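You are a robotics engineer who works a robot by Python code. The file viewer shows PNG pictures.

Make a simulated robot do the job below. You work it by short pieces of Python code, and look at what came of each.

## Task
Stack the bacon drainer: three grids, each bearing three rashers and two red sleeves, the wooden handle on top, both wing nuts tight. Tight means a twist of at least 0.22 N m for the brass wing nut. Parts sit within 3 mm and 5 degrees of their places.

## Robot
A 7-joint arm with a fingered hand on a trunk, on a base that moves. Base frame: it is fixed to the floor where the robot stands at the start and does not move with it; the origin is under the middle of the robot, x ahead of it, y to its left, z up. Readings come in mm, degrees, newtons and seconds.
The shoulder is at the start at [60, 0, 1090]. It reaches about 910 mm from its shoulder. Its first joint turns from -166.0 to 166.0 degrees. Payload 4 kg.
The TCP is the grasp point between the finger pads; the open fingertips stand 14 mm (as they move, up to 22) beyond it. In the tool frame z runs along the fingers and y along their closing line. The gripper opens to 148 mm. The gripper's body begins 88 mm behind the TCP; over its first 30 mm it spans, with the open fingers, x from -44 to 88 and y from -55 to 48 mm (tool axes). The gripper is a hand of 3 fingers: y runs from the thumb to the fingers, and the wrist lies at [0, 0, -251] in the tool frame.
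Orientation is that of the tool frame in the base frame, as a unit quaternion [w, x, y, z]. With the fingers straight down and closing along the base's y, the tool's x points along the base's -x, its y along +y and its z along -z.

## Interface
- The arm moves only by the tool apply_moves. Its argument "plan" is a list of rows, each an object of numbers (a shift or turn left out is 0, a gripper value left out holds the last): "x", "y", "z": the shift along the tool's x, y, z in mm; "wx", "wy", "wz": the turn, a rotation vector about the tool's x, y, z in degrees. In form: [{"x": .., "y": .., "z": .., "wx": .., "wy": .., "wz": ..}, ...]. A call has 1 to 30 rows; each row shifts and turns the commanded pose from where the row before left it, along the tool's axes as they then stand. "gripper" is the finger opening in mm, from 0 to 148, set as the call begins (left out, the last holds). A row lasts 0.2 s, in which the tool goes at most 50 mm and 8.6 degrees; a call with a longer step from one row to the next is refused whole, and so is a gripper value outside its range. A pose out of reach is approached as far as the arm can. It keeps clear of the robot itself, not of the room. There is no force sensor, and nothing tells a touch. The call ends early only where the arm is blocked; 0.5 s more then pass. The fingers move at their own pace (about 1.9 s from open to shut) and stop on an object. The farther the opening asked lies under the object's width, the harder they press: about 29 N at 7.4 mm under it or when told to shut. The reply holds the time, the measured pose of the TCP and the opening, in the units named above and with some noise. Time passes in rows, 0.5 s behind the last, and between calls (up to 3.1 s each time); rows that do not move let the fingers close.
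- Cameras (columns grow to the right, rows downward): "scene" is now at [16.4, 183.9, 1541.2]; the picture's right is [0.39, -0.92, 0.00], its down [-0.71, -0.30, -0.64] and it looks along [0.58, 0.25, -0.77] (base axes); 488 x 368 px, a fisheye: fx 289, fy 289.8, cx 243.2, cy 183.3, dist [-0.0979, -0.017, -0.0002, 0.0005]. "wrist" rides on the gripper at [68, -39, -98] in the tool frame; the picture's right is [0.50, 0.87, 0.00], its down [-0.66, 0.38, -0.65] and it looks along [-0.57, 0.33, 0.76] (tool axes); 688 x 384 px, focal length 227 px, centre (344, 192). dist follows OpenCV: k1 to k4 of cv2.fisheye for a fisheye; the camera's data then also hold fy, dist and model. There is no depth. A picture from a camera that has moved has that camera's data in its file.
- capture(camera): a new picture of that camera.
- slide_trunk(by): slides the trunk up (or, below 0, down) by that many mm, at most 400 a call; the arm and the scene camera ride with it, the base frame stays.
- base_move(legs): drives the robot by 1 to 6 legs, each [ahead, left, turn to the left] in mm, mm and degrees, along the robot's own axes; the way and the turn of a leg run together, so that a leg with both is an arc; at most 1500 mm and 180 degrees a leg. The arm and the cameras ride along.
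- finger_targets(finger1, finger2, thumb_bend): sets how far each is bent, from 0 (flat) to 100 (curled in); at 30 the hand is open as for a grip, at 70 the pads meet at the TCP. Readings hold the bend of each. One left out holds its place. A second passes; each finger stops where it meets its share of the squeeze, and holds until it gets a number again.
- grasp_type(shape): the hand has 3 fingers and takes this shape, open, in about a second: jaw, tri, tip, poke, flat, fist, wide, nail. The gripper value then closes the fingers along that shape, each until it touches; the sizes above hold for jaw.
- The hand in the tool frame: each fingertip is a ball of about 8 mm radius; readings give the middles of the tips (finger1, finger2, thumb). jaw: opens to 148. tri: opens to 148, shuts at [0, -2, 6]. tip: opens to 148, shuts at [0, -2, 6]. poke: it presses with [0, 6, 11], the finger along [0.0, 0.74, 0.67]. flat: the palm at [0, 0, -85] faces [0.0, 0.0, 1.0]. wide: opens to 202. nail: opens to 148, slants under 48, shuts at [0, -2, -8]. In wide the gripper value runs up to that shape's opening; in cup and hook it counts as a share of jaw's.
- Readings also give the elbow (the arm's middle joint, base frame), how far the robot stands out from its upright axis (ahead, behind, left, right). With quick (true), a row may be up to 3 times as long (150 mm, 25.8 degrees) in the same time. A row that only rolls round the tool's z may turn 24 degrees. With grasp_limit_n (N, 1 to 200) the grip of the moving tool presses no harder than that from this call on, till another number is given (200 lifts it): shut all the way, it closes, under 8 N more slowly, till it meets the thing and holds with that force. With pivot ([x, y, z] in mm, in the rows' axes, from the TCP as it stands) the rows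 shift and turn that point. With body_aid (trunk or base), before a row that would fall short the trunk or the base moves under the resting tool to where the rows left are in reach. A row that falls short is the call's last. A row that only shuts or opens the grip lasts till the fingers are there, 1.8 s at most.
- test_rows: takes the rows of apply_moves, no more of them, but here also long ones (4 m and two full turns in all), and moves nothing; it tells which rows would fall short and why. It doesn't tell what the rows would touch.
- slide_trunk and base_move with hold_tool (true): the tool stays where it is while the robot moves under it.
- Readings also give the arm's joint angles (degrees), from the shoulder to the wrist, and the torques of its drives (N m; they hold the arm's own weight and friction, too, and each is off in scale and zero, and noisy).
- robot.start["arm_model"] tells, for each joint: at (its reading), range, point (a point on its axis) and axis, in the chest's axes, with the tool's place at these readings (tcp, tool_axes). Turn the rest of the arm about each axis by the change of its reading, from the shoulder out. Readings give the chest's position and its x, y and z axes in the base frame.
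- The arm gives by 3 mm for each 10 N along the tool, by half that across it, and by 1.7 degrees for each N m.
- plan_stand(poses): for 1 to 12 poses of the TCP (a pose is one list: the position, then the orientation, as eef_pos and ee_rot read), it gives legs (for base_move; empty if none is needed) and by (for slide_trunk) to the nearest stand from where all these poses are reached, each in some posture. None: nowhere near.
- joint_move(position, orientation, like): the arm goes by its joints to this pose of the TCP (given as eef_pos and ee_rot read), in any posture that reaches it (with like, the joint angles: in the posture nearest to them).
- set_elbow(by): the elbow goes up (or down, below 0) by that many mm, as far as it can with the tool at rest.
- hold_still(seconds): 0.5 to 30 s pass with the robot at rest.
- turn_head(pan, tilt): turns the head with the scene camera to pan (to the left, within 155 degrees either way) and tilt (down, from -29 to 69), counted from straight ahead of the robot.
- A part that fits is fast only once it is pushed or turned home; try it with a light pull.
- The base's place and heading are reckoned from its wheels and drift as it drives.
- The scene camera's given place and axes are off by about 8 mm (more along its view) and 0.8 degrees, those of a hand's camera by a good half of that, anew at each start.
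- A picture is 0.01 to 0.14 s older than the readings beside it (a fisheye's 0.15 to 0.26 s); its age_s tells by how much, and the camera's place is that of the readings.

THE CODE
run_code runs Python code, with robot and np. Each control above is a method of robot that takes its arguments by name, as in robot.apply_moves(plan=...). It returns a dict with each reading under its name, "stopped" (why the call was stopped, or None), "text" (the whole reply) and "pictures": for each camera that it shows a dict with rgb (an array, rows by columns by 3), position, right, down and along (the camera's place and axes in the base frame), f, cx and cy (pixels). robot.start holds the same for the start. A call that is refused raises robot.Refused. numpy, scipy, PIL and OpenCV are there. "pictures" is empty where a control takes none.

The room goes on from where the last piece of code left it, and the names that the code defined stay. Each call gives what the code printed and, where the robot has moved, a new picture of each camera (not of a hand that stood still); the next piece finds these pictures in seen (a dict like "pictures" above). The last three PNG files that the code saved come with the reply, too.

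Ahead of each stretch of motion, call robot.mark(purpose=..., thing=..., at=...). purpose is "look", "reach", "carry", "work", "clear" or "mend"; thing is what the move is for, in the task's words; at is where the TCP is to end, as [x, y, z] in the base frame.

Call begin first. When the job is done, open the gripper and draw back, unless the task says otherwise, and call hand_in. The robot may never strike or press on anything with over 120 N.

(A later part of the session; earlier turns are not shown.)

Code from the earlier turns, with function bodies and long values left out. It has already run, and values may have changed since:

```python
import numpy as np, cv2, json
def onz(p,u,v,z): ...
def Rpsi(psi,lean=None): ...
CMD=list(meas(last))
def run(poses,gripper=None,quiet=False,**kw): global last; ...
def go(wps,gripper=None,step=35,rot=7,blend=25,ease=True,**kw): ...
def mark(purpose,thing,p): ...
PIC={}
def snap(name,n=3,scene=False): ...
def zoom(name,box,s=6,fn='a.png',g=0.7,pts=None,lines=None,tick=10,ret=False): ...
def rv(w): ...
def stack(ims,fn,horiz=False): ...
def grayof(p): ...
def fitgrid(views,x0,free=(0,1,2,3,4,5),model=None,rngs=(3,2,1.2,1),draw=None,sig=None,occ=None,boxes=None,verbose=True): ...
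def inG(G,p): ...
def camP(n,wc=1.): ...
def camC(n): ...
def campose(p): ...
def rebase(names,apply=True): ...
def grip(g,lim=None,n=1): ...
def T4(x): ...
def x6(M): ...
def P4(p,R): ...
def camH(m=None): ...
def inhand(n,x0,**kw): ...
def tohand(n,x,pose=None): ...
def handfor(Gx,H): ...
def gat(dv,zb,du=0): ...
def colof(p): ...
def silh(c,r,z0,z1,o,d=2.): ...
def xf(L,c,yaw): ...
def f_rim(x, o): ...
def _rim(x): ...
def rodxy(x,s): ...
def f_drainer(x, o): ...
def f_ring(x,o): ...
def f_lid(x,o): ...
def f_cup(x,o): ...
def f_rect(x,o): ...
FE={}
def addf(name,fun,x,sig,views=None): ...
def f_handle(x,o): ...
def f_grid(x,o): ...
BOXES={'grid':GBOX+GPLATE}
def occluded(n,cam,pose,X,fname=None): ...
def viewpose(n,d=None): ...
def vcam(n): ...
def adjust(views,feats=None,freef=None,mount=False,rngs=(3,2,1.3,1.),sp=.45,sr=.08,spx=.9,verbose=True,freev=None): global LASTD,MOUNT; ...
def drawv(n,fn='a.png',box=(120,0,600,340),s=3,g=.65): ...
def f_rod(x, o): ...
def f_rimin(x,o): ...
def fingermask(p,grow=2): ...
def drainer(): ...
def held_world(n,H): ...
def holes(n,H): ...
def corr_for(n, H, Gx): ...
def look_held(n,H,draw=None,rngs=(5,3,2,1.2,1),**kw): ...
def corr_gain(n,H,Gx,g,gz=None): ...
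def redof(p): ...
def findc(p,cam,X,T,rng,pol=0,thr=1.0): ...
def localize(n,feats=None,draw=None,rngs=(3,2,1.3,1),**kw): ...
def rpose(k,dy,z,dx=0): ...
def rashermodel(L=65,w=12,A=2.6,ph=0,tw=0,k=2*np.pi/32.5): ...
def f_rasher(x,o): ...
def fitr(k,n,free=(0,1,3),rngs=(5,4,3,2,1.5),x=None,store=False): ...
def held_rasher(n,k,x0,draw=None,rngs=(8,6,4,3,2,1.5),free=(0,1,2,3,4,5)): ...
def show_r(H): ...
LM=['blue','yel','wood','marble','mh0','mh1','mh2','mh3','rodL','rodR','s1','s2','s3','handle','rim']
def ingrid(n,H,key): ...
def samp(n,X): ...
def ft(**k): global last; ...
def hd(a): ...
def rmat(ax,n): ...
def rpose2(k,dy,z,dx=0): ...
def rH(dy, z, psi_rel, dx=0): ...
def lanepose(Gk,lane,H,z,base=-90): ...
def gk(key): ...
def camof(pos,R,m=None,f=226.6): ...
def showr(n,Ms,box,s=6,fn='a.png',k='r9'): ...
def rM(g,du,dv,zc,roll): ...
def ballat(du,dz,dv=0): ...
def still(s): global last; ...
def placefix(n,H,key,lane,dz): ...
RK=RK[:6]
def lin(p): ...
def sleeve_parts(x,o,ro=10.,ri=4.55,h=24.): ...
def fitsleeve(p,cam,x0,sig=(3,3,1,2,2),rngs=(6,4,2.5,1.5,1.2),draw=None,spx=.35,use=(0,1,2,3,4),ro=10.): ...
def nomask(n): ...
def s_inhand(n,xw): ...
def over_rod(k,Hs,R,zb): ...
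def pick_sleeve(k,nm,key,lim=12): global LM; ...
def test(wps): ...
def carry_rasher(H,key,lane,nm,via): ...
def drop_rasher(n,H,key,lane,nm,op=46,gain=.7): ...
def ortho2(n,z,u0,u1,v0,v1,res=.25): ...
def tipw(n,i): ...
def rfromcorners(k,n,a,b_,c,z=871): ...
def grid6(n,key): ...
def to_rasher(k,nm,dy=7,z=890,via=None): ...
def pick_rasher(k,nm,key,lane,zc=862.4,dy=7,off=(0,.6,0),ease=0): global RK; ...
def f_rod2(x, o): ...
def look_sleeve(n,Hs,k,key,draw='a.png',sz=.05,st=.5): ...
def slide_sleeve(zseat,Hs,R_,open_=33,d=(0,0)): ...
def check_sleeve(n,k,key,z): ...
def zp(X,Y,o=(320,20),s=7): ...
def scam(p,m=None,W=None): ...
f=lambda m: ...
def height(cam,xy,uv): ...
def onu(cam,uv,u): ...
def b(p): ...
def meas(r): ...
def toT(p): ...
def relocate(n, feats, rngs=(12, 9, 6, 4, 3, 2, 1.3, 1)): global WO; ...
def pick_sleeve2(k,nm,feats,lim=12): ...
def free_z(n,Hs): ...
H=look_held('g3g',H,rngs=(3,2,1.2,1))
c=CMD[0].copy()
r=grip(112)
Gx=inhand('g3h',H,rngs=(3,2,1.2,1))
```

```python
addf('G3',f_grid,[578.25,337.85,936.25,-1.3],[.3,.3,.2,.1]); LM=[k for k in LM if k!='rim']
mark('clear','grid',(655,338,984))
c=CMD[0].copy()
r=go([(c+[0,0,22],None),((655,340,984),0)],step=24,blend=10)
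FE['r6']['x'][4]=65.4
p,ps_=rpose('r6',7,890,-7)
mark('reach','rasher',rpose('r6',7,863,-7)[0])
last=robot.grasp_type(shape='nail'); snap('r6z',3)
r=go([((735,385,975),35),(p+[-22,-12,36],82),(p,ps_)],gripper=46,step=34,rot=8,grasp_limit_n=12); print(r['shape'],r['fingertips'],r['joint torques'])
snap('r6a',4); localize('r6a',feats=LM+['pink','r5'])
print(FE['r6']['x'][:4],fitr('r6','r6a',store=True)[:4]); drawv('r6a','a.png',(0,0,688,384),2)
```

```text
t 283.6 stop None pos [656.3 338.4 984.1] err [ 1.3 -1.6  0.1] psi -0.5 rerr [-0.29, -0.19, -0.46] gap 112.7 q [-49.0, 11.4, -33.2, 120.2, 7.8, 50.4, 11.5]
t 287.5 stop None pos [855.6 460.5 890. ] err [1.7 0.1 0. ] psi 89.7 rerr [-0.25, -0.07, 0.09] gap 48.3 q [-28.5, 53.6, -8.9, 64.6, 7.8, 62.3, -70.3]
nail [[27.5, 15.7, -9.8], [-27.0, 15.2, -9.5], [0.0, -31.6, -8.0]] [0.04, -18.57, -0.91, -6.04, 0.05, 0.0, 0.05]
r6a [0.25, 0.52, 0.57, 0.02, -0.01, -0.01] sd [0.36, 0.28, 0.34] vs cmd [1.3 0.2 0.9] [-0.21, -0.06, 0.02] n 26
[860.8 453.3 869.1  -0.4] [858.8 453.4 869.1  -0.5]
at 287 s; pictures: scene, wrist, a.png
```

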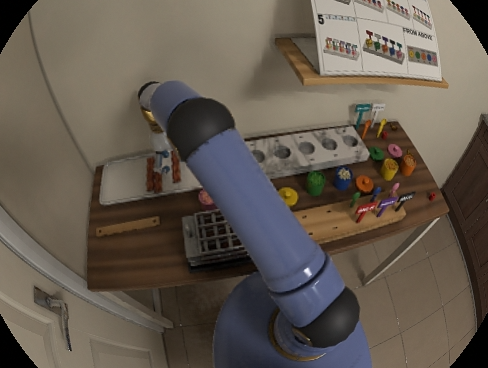

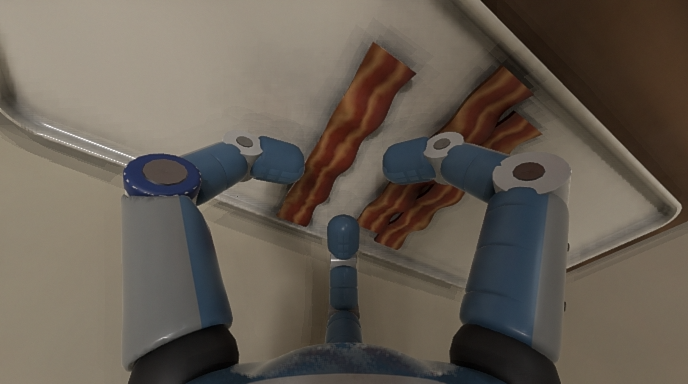

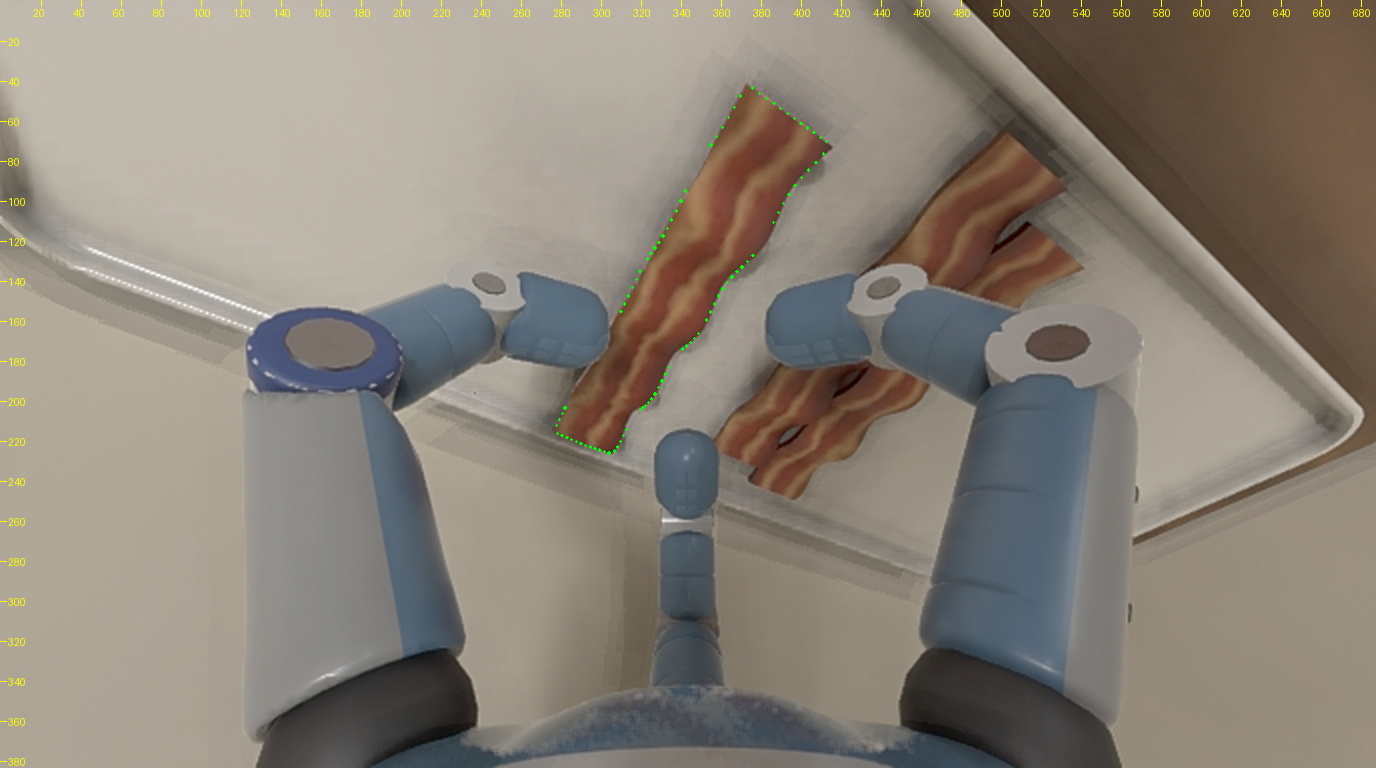

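```python
import inspect
H=pick_rasher('r6','r6','G3',0,zc=863.4,off=(-5,0,0))
```

```text
t 288.8 stop None pos [854.9 459.5 864.5] err [ 1.1 -0.8  1.1] psi 89.5 rerr [-0.25, -0.06, 0.03] gap 48.4 q [-28.3, 55.7, -8.5, 65.7, 7.9, 59.1, -70.3]
[[27.5, 15.7, -9.8], [-27.0, 15.2, -9.5], [0.0, -31.6, -8.0]] [0.29, -19.15, -0.89, -5.81, 0.0, 0.01, 0.01]
t 290.3 stop None pos [855.  459.5 864.6] err [ 1.2 -0.9  1.2] psi 89.5 rerr [-0.25, -0.06, 0.03] gap 33.5 q [-28.3, 55.6, -8.5, 65.7, 7.9, 59.1, -70.3]
[[18.3, 11.3, -9.3], [-18.3, 12.5, -9.4], [0.2, -27.2, -8.4]] [0.33, -18.74, -0.87, -5.96, 0.0, 0.03, 0.02]
rasher in hand [-6.95, -4.33, 5.15, 0.24, 0.12, -88.8] n 72 med 0.30
yaw -88.8 pitch -0.2 roll 0.1
t 291.7 stop None pos [853.9 460.1 882.5] err [ 0.  -0.3  1.1] psi 89.3 rerr [-0.18, -0.31, -0.22] gap 32.2 q [-28.3, 53.9, -8.5, 65.7, 7.5, 60.8, -70.1]
[[17.8, 12.0, -9.3], [-18.7, 10.8, -8.8], [-0.1, -27.2, -8.1]] [0.37, -18.62, -0.86, -6.33, -0.02, 0.1, 0.04]
rasher in hand [-7.44, -4.42, 5.66, 0.6, 0.71, -89.7] n 68 med 0.25
yaw -89.7 pitch -0.8 roll -0.1
at 292 s; pictures: scene, wrist, a.png
```

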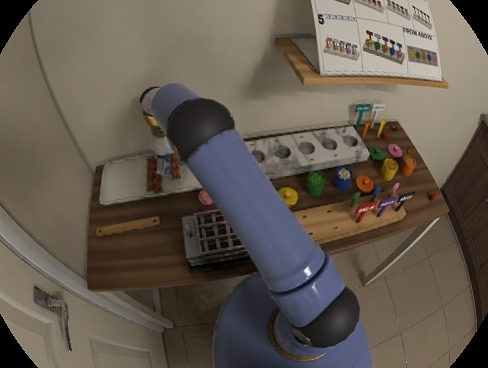

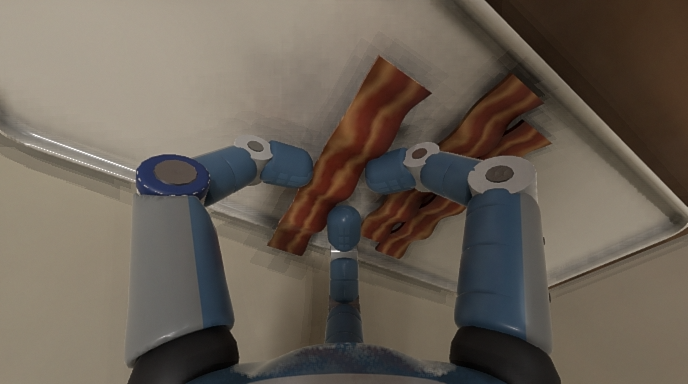

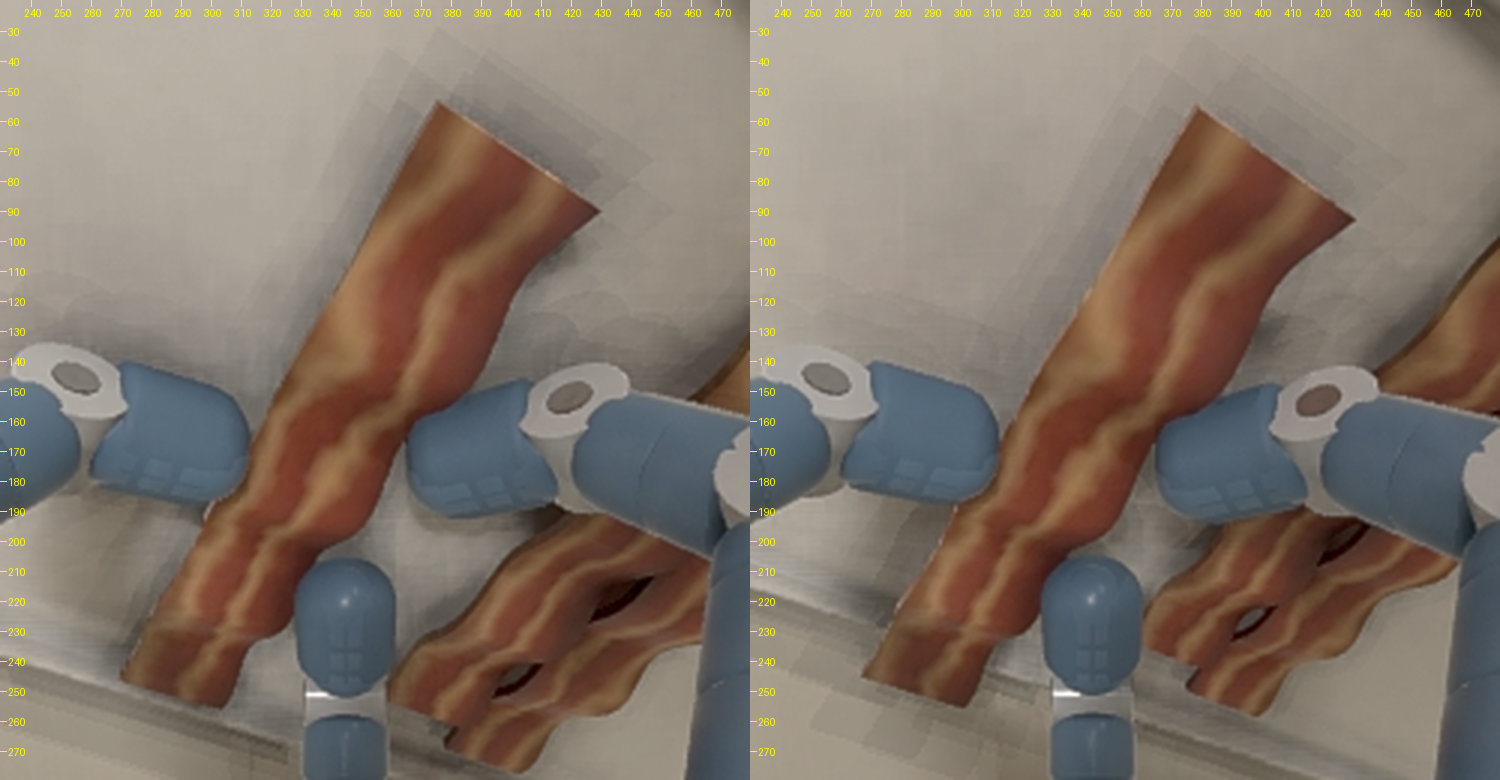

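```python
H=carry_rasher(H,'G3',0,'r6c',[(835,450,925,84),(765,400,50)])
```

```text
[585.8 342.1 957.8] -1.5999128418394548
t 295.2 stop None pos [586.6 341.3 959. ] err [ 0.7 -0.8  1.2] psi -1.7 rerr [-0.19, -0.12, -0.1] gap 32.1 q [-52.7, 3.5, -30.0, 134.3, 2.2, 42.6, 22.5]
[[17.8, 12.0, -9.3], [-18.7, 10.8, -8.8], [-0.1, -27.2, -8.1]]
rasher in hand [-6.93, -4.75, 5.66, 1.03, -0.99, -90.94] n 54 med 0.30
yaw -90.9 pitch -0.0 roll 1.3
r6c [0.6, 0.16, 0.31, -0.03, -0.03, -0.01] sd [0.16, 0.09, 0.26] vs cmd [ 1.2 -0.3  1.5] [-0.2, -0.12, -0.06] n 184
r6c [0.52, 0.11, 0.27, -0.04, -0.03, -0.0] sd [0.14, 0.08, 0.17] vs cmd [ 1.1 -0.3  1.5] [-0.21, -0.12, -0.05] n 458
G3 [578.26, 338.1, 936.25, -1.29] med 0.13
in grid [1.6, -0.9, 28.6] yaw -1.3
at 295 s; pictures: scene, wrist, a.png
```

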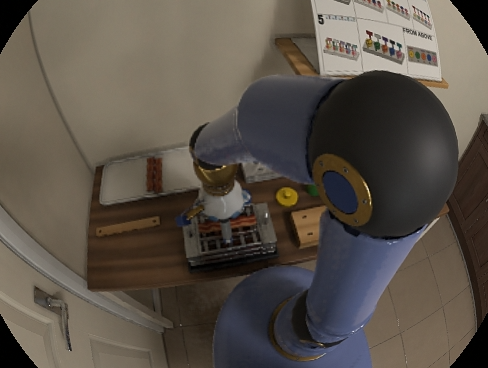

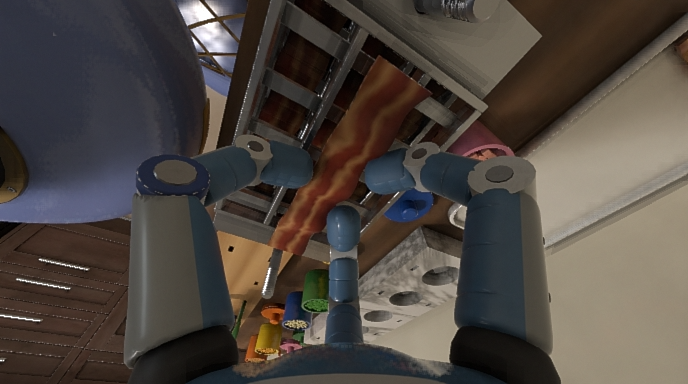

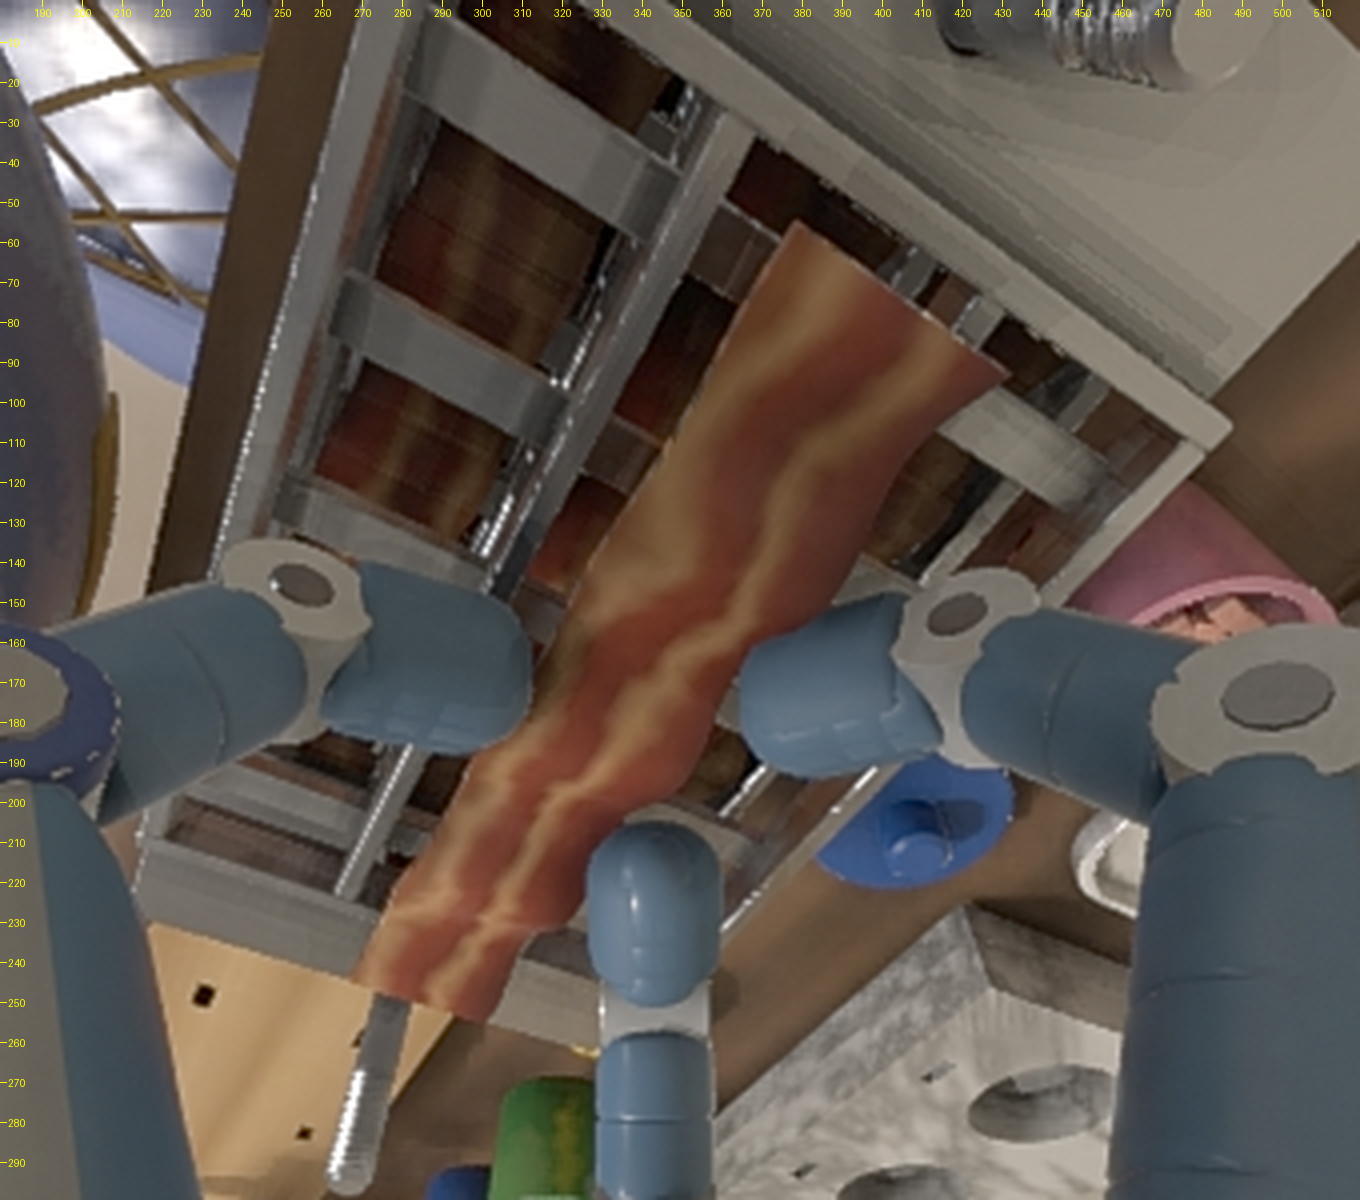

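```python
drop_rasher('r6c',H,'G3',0,'r6d',gain=.6)
```

```text
[584.8 342.7 947.1] [585.8 342.1 957.8]
t 296.2 stop None pos [586.1 342.1 948. ] err [ 1.4 -0.6  0.9] psi -0.5 rerr [-0.25, -0.03, -0.16] gap 32.1 q [-52.3, 5.4, -29.6, 135.1, 3.7, 40.3, 20.2]
[0.26, -6.71, -0.28, -4.74, 0.06, -0.04, 0.01]
t 297.5 stop None pos [586.  342.2 948.2] err [ 1.2 -0.5  1.1] psi -0.5 rerr [-0.1, -0.06, -0.16] gap 47.7 q [-52.3, 5.4, -29.6, 135.1, 3.7, 40.3, 20.2]
tips [[26.1, 16.1, -8.6], [-25.6, 15.3, -8.7], [-0.2, -32.2, -8.1]] [62.0, 62.0, 49.0]
r6d [0.91, 0.87, -0.36, -0.02, -0.03, 0.06] sd [0.05, 0.05, 0.11] vs cmd [1.  0.8 0.5] [-0.17, -0.06, -0.1] n 619
in grid [ 0.1  2.4 10.7] 1.1557900746312129
at 298 s; pictures: scene, wrist, a.png
```

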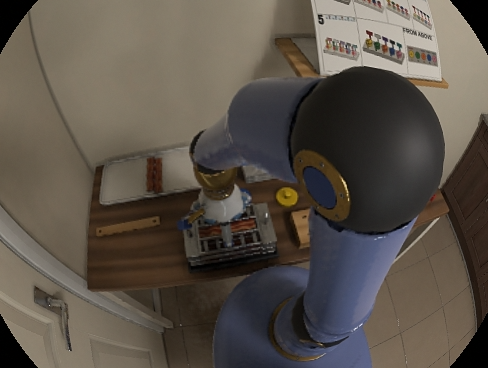

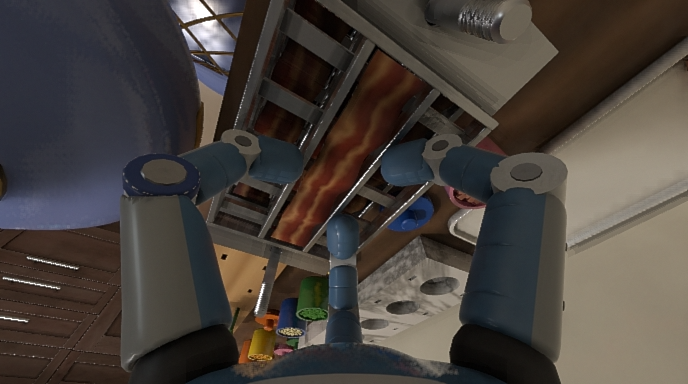

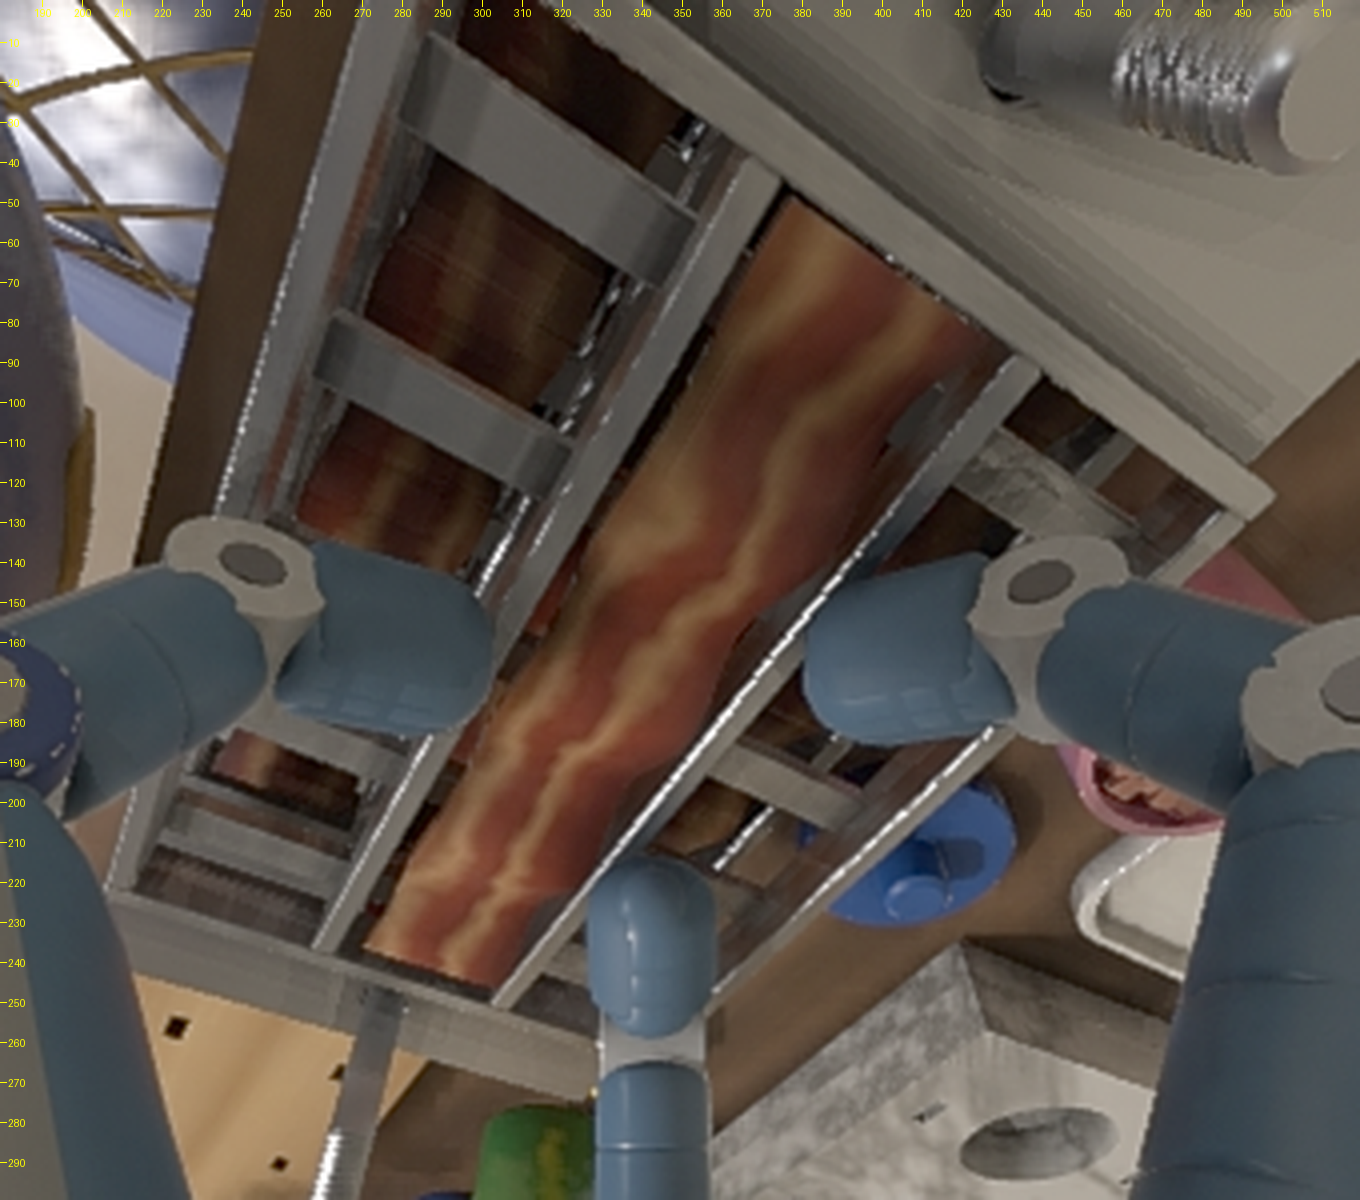

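```python
print([k for k in PIC.keys()][-90:])
g=gk('G3')
for z in (7.6,8.6,9.6,10.6):
    addf('p1m',f_rasher,[*inG(g,(0,0,z)),g[5]-90,*FE['rX']['x'][4:]],[3]*10)
    x=fitr('p1m','r6d',(0,1,3)); print(z,'in grid',rv([0,0,-g[5]])@(x[:3]-g[:3]),x[3]-g[5]+90); del FE['p1m']
print(BOXES)
stack([zoom('r6d',(360,30,450,110),8,ret=True),zoom('r6d',(250,200,340,280),8,ret=True)],'a.png',True)
```

```text
['r7e', 'r7f', 'r7fs', 'r7g', 'r7h', 'r7i', 'r7j', 'r7k', 's3a', 's3b', 's3c', 's3d', 's3e', 's3f', 's3g', 's2b', 's2c', 's2d', 's2e', 's2f', 's2g', 'g2a', 'g2b', 'g2c', 'g2d', 'g2e', 'g2f', 'g2g', 'g2h', 'g2i', 'r3z', 'r3a', 'r3b', 'r3c', 'r3d', 'r3e', 'r3f', 'r2a', 'r2b', 'r2c', 'r2d', 'r2e', 'r2f', 'r2g', 'r2h', 'r2i', 'r2p', 'r2q', 'r2k', 'r2l', 'r1a', 'r1p', 'r1q', 'r1k', 'r1l', 's1z', 's1b', 's1c', 's1d', 's1e', 's1f', 's1g', 's1h', 's1i', 's1j', 's1js', 'b1', 'b1s', 's4a', 's4as', 's4b', 's4c', 's4d', 's4e', 's4f', 's4g', 'g3a', 'g3b', 'g3c', 'g3d', 'g3e', 'g3f', 'g3g', 'g3h', 'r6z', 'r6a', 'r6p', 'r6q', 'r6c', 'r6d']
7.6 in grid [ 1.2 -1.8  7.6] 1.9551092327576782
8.6 in grid [1.1 1.7 8.6] 1.566529879304639
9.6 in grid [0.6 1.9 9.6] 1.1558863628686282
10.6 in grid [ 0.1  2.4 10.6] 1.0943717438982787
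{'grid': [((-53, -72, 0), (-49, 72, 12)), ((49, -72, 0), (53, 72, 12)), ((-19, -72, 0), (-15, 72, 12)), ((15, -72, 0), (19, 72, 12)), ((-53, -72, 0), (53, -68, 12)), ((-53, 68, 0), (53, 72, 12)), ((-53, 72, 0), (53, 104, 4)), ((-53, -104, 0), (53, -72, 4)), ((-53, -60, 0), (53, -52, 4)), ((-53, -32, 0), (53, -24, 4)), ((-53, -4, 0), (53, 4, 4)), ((-53, 24, 0), (53, 32, 4)), ((-53, 52, 0), (53, 60, 4))], 'rasher': [((-66, -13, -4), (66, 13, 4))], 'sleeve': [([-9, -9, -24], [9, 9, 0])]}
at 298 s; pictures: a.png
```

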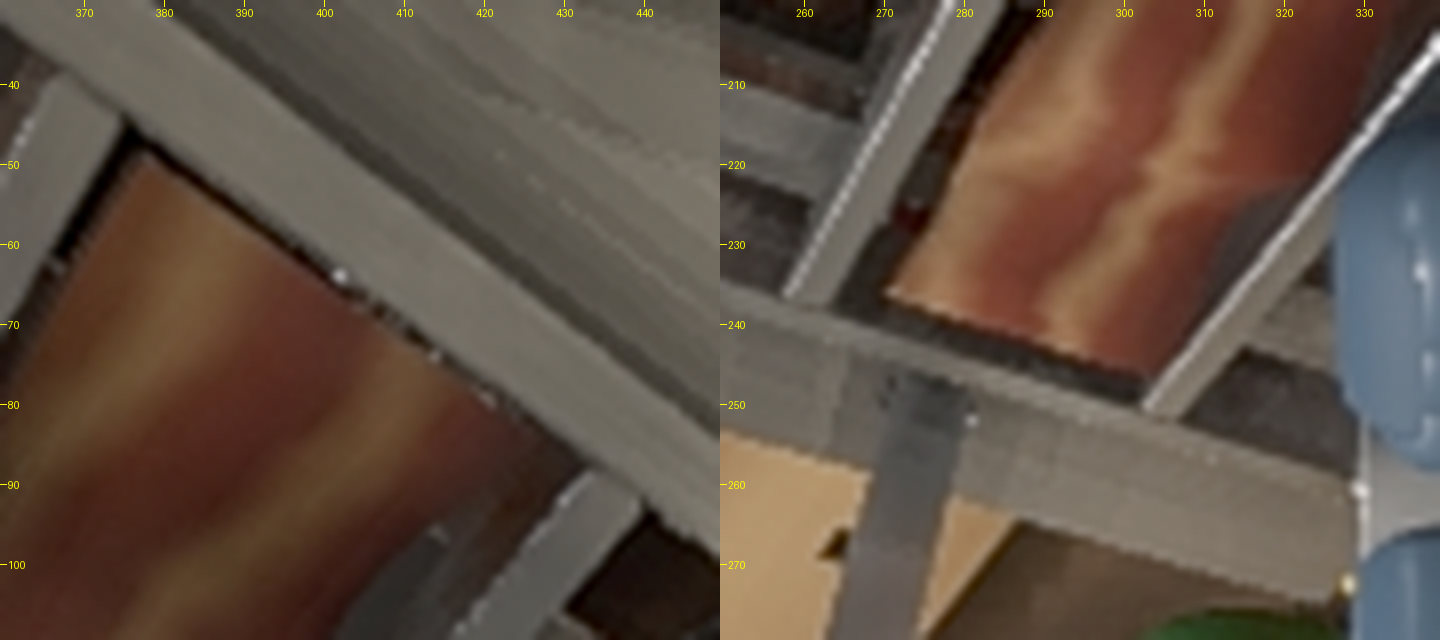

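```python
c=CMD[0].copy()
TIP=np.array([50,29.2,5.5])
def tcp4tip(p,psi): return np.array(p,float)-Rpsi(psi)@TIP
hov=tcp4tip((776.5,534,893),89); print(hov)
print(test([((690,372,985),12),((780,450,945),66),(hov,89),(tcp4tip((848,520,874),29),29)]))
r=go([(c+[6,0,16],None),(c+[22,2,30],None)],step=20,blend=8)
mark('reach','rasher',tcp4tip((776.5,534,875.5),89))
ft(finger1=43)
r=go([((690,372,980),12),((780,450,940),66),(hov+[-5,-8,12],86),(hov,89)],step=36,rot=8,blend=18); print(r['fingertips'],r['bend'])
snap('r5a',4); localize('r5a',feats=LM+['pink']+RK)
for k in RK: print(k,FE[k]['x'][:4],fitr(k,'r5a',store=True)[:4])
print(tipw('r5a',0)); drawv('r5a','a.png'); zoom('r5a',(200,0,560,260),4,'b.png')
```

```text
[826.  503.9 898.5]
every row is in reach
fingertips at the last pose, as now bent (base frame): [[586.0, 789.0, 890.0], [626.0, 756.0, 890.0], [577.0, 735.0, 889.0]]
None
t 298.5 stop None pos [607.5 342.8 978.4] err [ 0.7 -1.9  1.3] psi -0.5 rerr [-0.22, 0.13, -0.16] gap 47.1 q [-51.2, 4.5, -30.0, 129.0, 2.8, 47.2, 19.5]
t 299.8 stop None pos [607.4 342.8 978.2] err [ 0.6 -1.8  1.1] psi -0.5 rerr [-0.22, 0.13, -0.16] gap 47.0 q [-51.2, 4.5, -30.0, 129.1, 2.8, 47.1, 19.6]
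tips [[35.4, 20.5, -1.1], [-27.4, 16.6, -8.2], [-0.2, -31.4, -8.0]] [54.0, 61.0, 49.0]
t 303.1 stop None pos [825.9 503.1 898.1] err [-0.1 -0.8 -0.4] psi 88.8 rerr [-0.14, -0.09, -0.15] gap 63.7 q [-33.3, 51.3, -8.5, 67.4, 7.4, 61.7, -64.7]
[[49.0, 28.5, 6.5], [-27.4, 16.6, -8.2], [-0.2, -31.4, -8.0]] [43.0, 61.0, 43.0]
r5a [0.04, 0.92, 0.34, 0.02, -0.01, 0.01] sd [0.17, 0.15, 0.27] vs cmd [ 0.  -0.1  0.4] [-0.06, -0.09, -0.05] n 92
r4 [848.8 537.5 868.6  -1.1] [848.5 537.5 868.6  -1.5]
r5 [838.  512.  868.5  -1. ] [838.  511.7 868.5  -1.2]
[777.6 533.2 892.3]
at 303 s; pictures: scene, wrist, a.png, b.png
```

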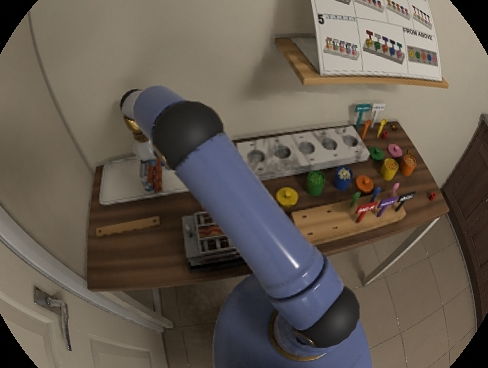

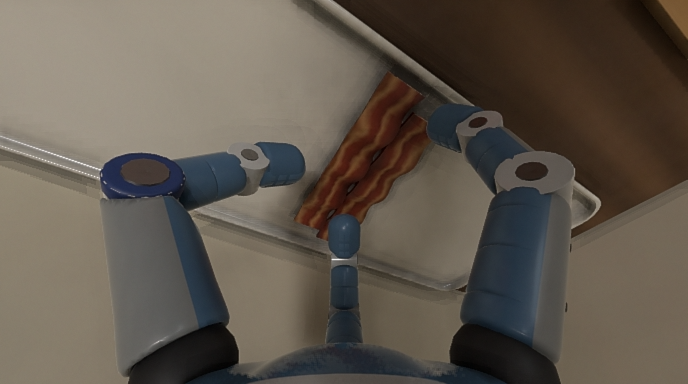

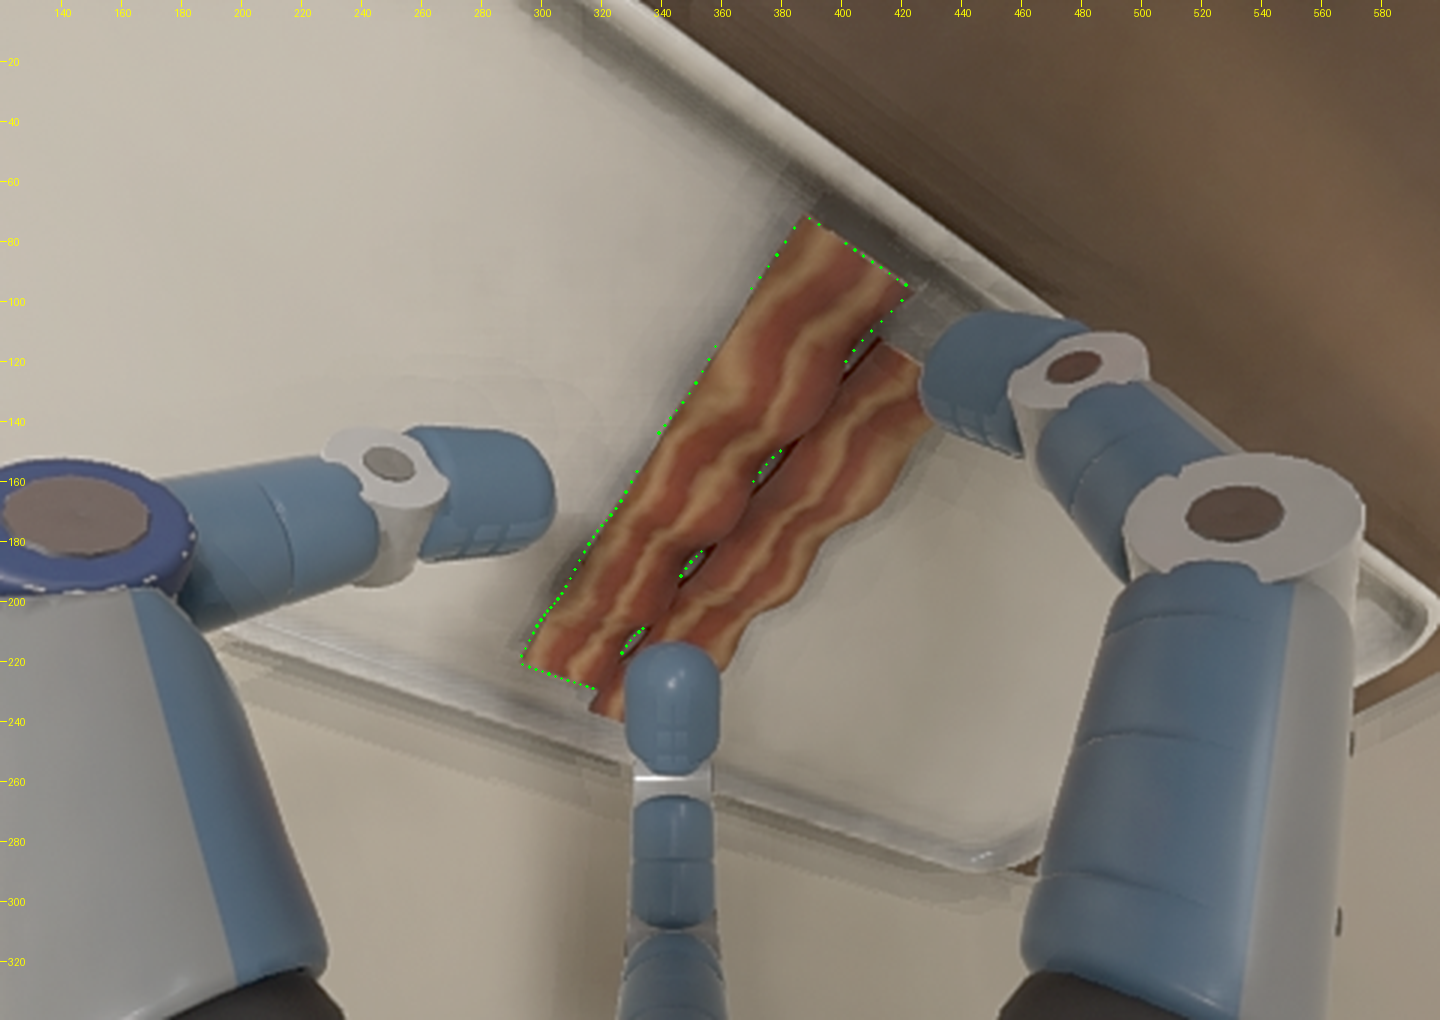

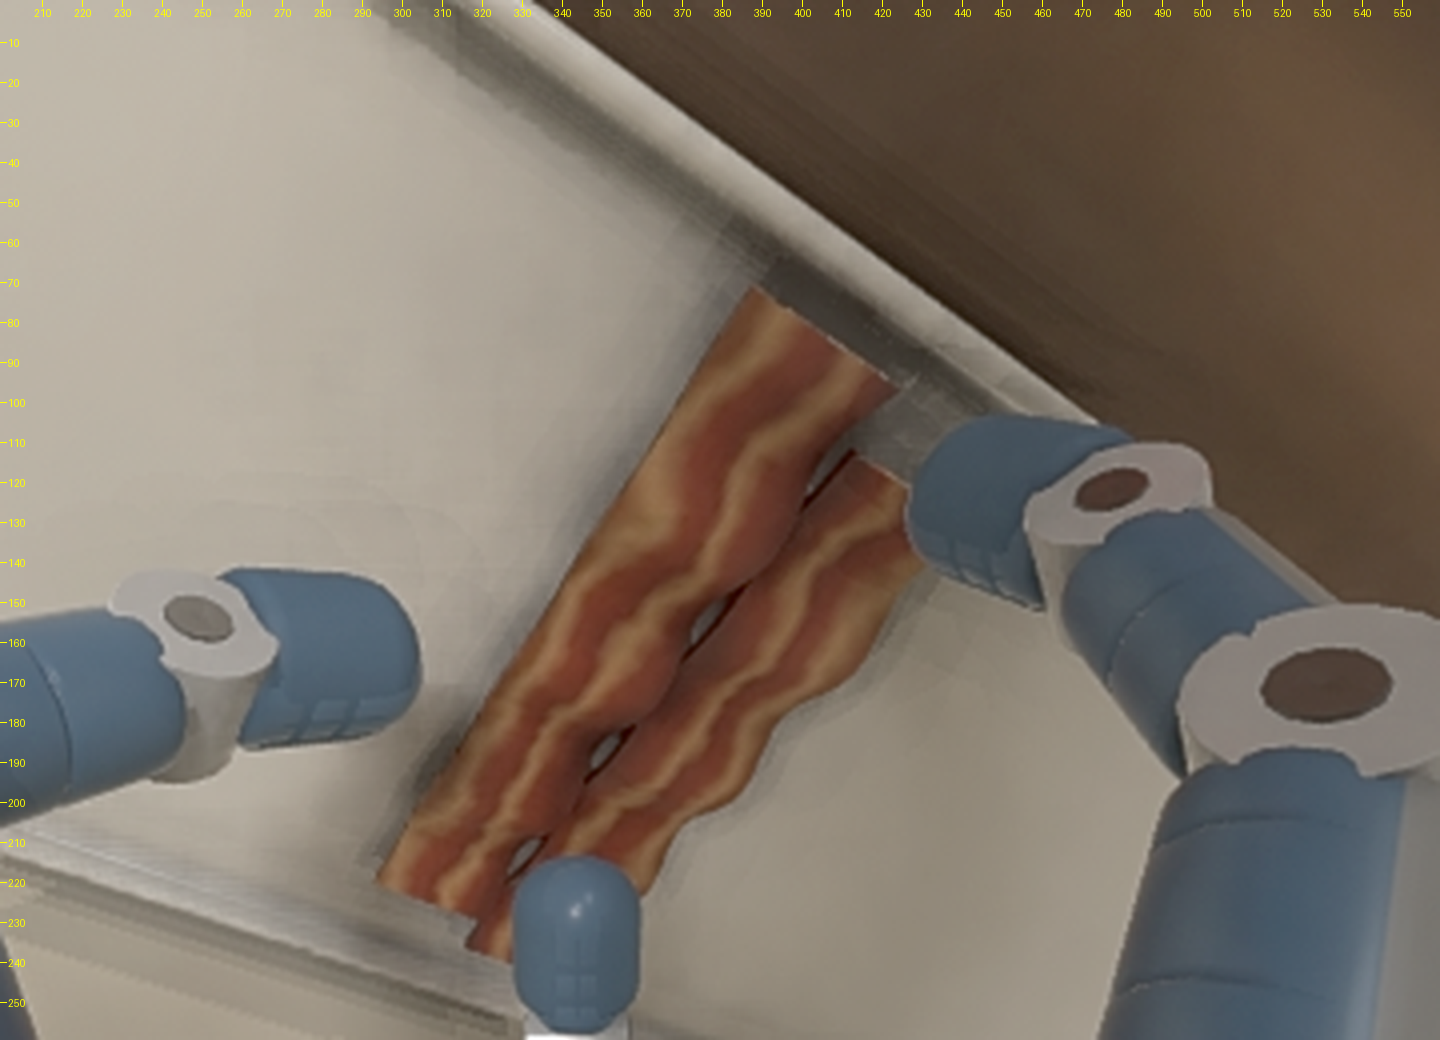

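```python
cam=vcam('r5a')
for nm,q,z in [('r5 nearL',(424,97),871),('r5 nearR',(388,71),871),('r4 nearR',(413,112),871),('rim outer',(440,80),874),('rim inner',(434,88),874),('rim outer',(390,43),874),('rim inner',(384,50),874),('floor edge',(424,97),864),('floor edge',(350,45),864)]:
    print(nm,onz(cam,*q,z))
print(PIC['r5a']['tips'])
```

```text
r5 nearL [772.4 525.9 871. ]
r5 nearR [771.4 500.7 871. ]
r4 nearR [781.9 526.1 871. ]
rim outer [761.5 525.9 874. ]
rim inner [766. 526. 874.]
rim outer [760.9 493.7 874. ]
rim inner [764.5 492.9 874. ]
floor edge [773.2 529.2 864. ]
floor edge [771.7 478.6 864. ]
[[ 49.   28.5   6.5]
 [-27.4  16.6  -8.2]
 [ -0.2 -31.4  -8. ]]
at 303 s; pictures: none, as the robot has not moved
```

```python
cor=np.array([-.5,.4,.5])
def T(u,v,z,psi): return (tcp4tip(np.array([u,v,z])+cor,psi),psi)
r=go([T(775,535.5,884,89),T(775,535.5,876,89)],step=8,blend=0); print(r['joint torques'])
mark('work','rasher',T(838,504,874,35)[0])
r=go([T(775,522,875.7,89),T(781,517.5,874.8,89),T(792,516.5,874.3,87)],step=7,blend=3); print(r['joint torques'])
snap('r5b',3); localize('r5b',feats=LM+['pink']); print(tipw('r5b',0)); zoom('r5b',(200,0,560,260),4,'b.png')
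```

```text
t 304.1 stop None pos [824.8 506.6 882.6] err [0.8 0.8 0.6] psi 88.8 rerr [0.11, -0.02, -0.15] gap 63.7 q [-33.5, 52.6, -8.2, 68.1, 7.5, 59.6, -64.4]
[0.37, -18.63, -0.79, -5.84, 0.02, -0.05, 0.02]
t 305.7 stop None pos [840.8 484.7 881.2] err [ 0.9 -0.4  0.9] psi 86.8 rerr [0.09, -0.14, -0.15] gap 63.7 q [-30.9, 53.6, -8.4, 66.4, 7.8, 60.5, -65.0]
[0.12, -18.88, -1.04, -5.88, 0.04, -0.01, 0.05]
r5b [0.0, 0.0, 0.0, 0.0, 0.0, 0.0] sd [0.45, 0.45, 0.45] vs cmd [ 1.  -0.9  0.4] [0.01, -0.06, -0.13] n 0
[793.5 515.3 874.2]
at 306 s; pictures: scene, wrist, b.png
```

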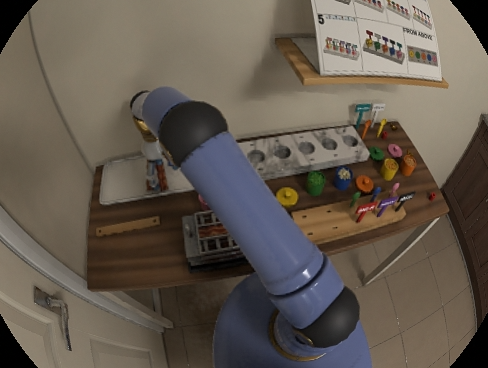

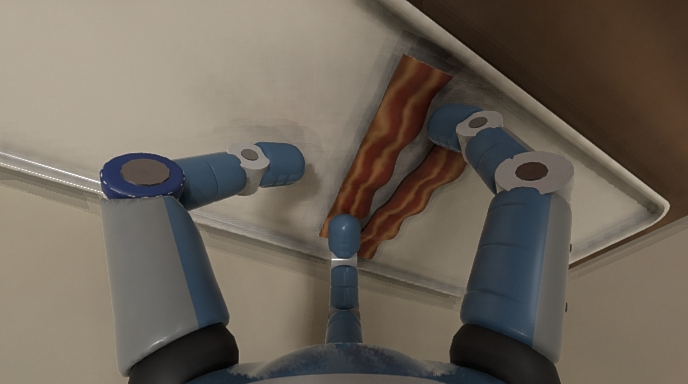

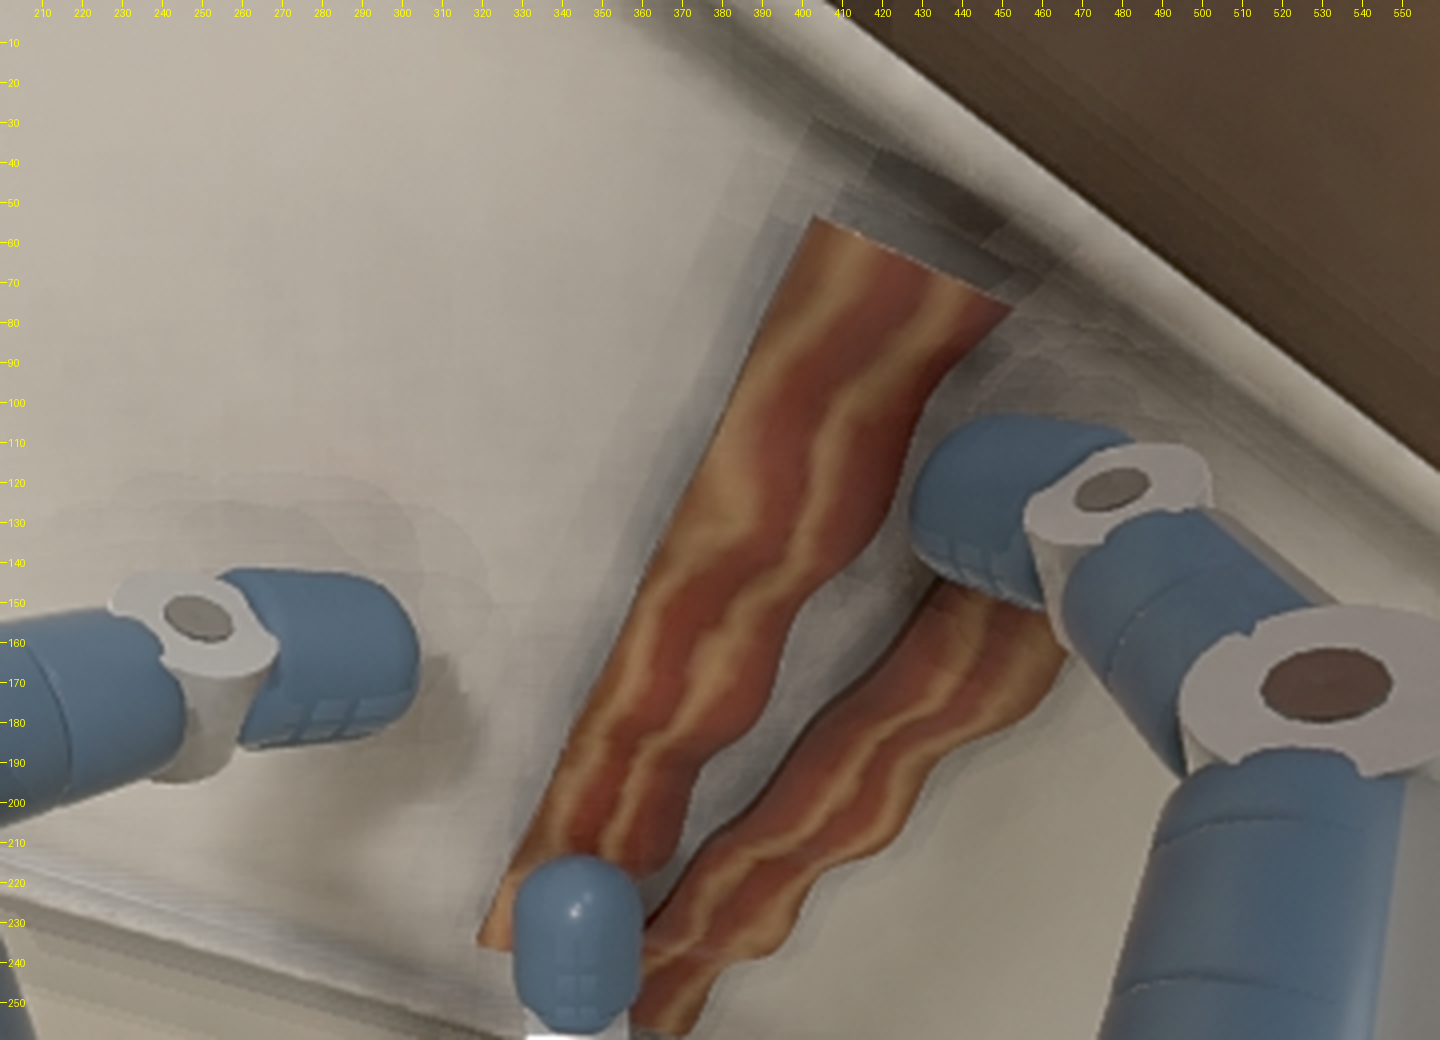

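```python
cor=np.array([-1,.8,.3])
r=go([T(803,517,874.2,72),T(818,517,874.2,54),T(834,516.5,874.2,38),T(846,515,874.2,29),T(847,502.5,874.2,29)],step=8,rot=8,blend=3); print(r['joint torques'])
snap('r5c',3); localize('r5c',feats=LM+['pink']); print(tipw('r5c',0)); zoom('r5c',(200,0,560,300),4,'b.png')
```

```text
t 308.0 stop None pos [844.6 445.5 880.9] err [-0.1  0.1  0.9] psi 29.0 rerr [0.09, -0.24, -0.0] gap 63.7 q [-34.8, 52.7, -21.4, 71.4, 19.8, 59.1, -18.2]
[0.4, -18.14, -2.13, -5.82, -0.04, 0.08, -0.02]
r5c [0.4, -0.05, 0.2, -0.03, 0.0, 0.05] sd [0.29, 0.4, 0.25] vs cmd [ 0.1 -0.5  0.6] [0.06, -0.14, 0.02] n 116
[846.  501.6 874.2]
at 308 s; pictures: scene, wrist, b.png
```

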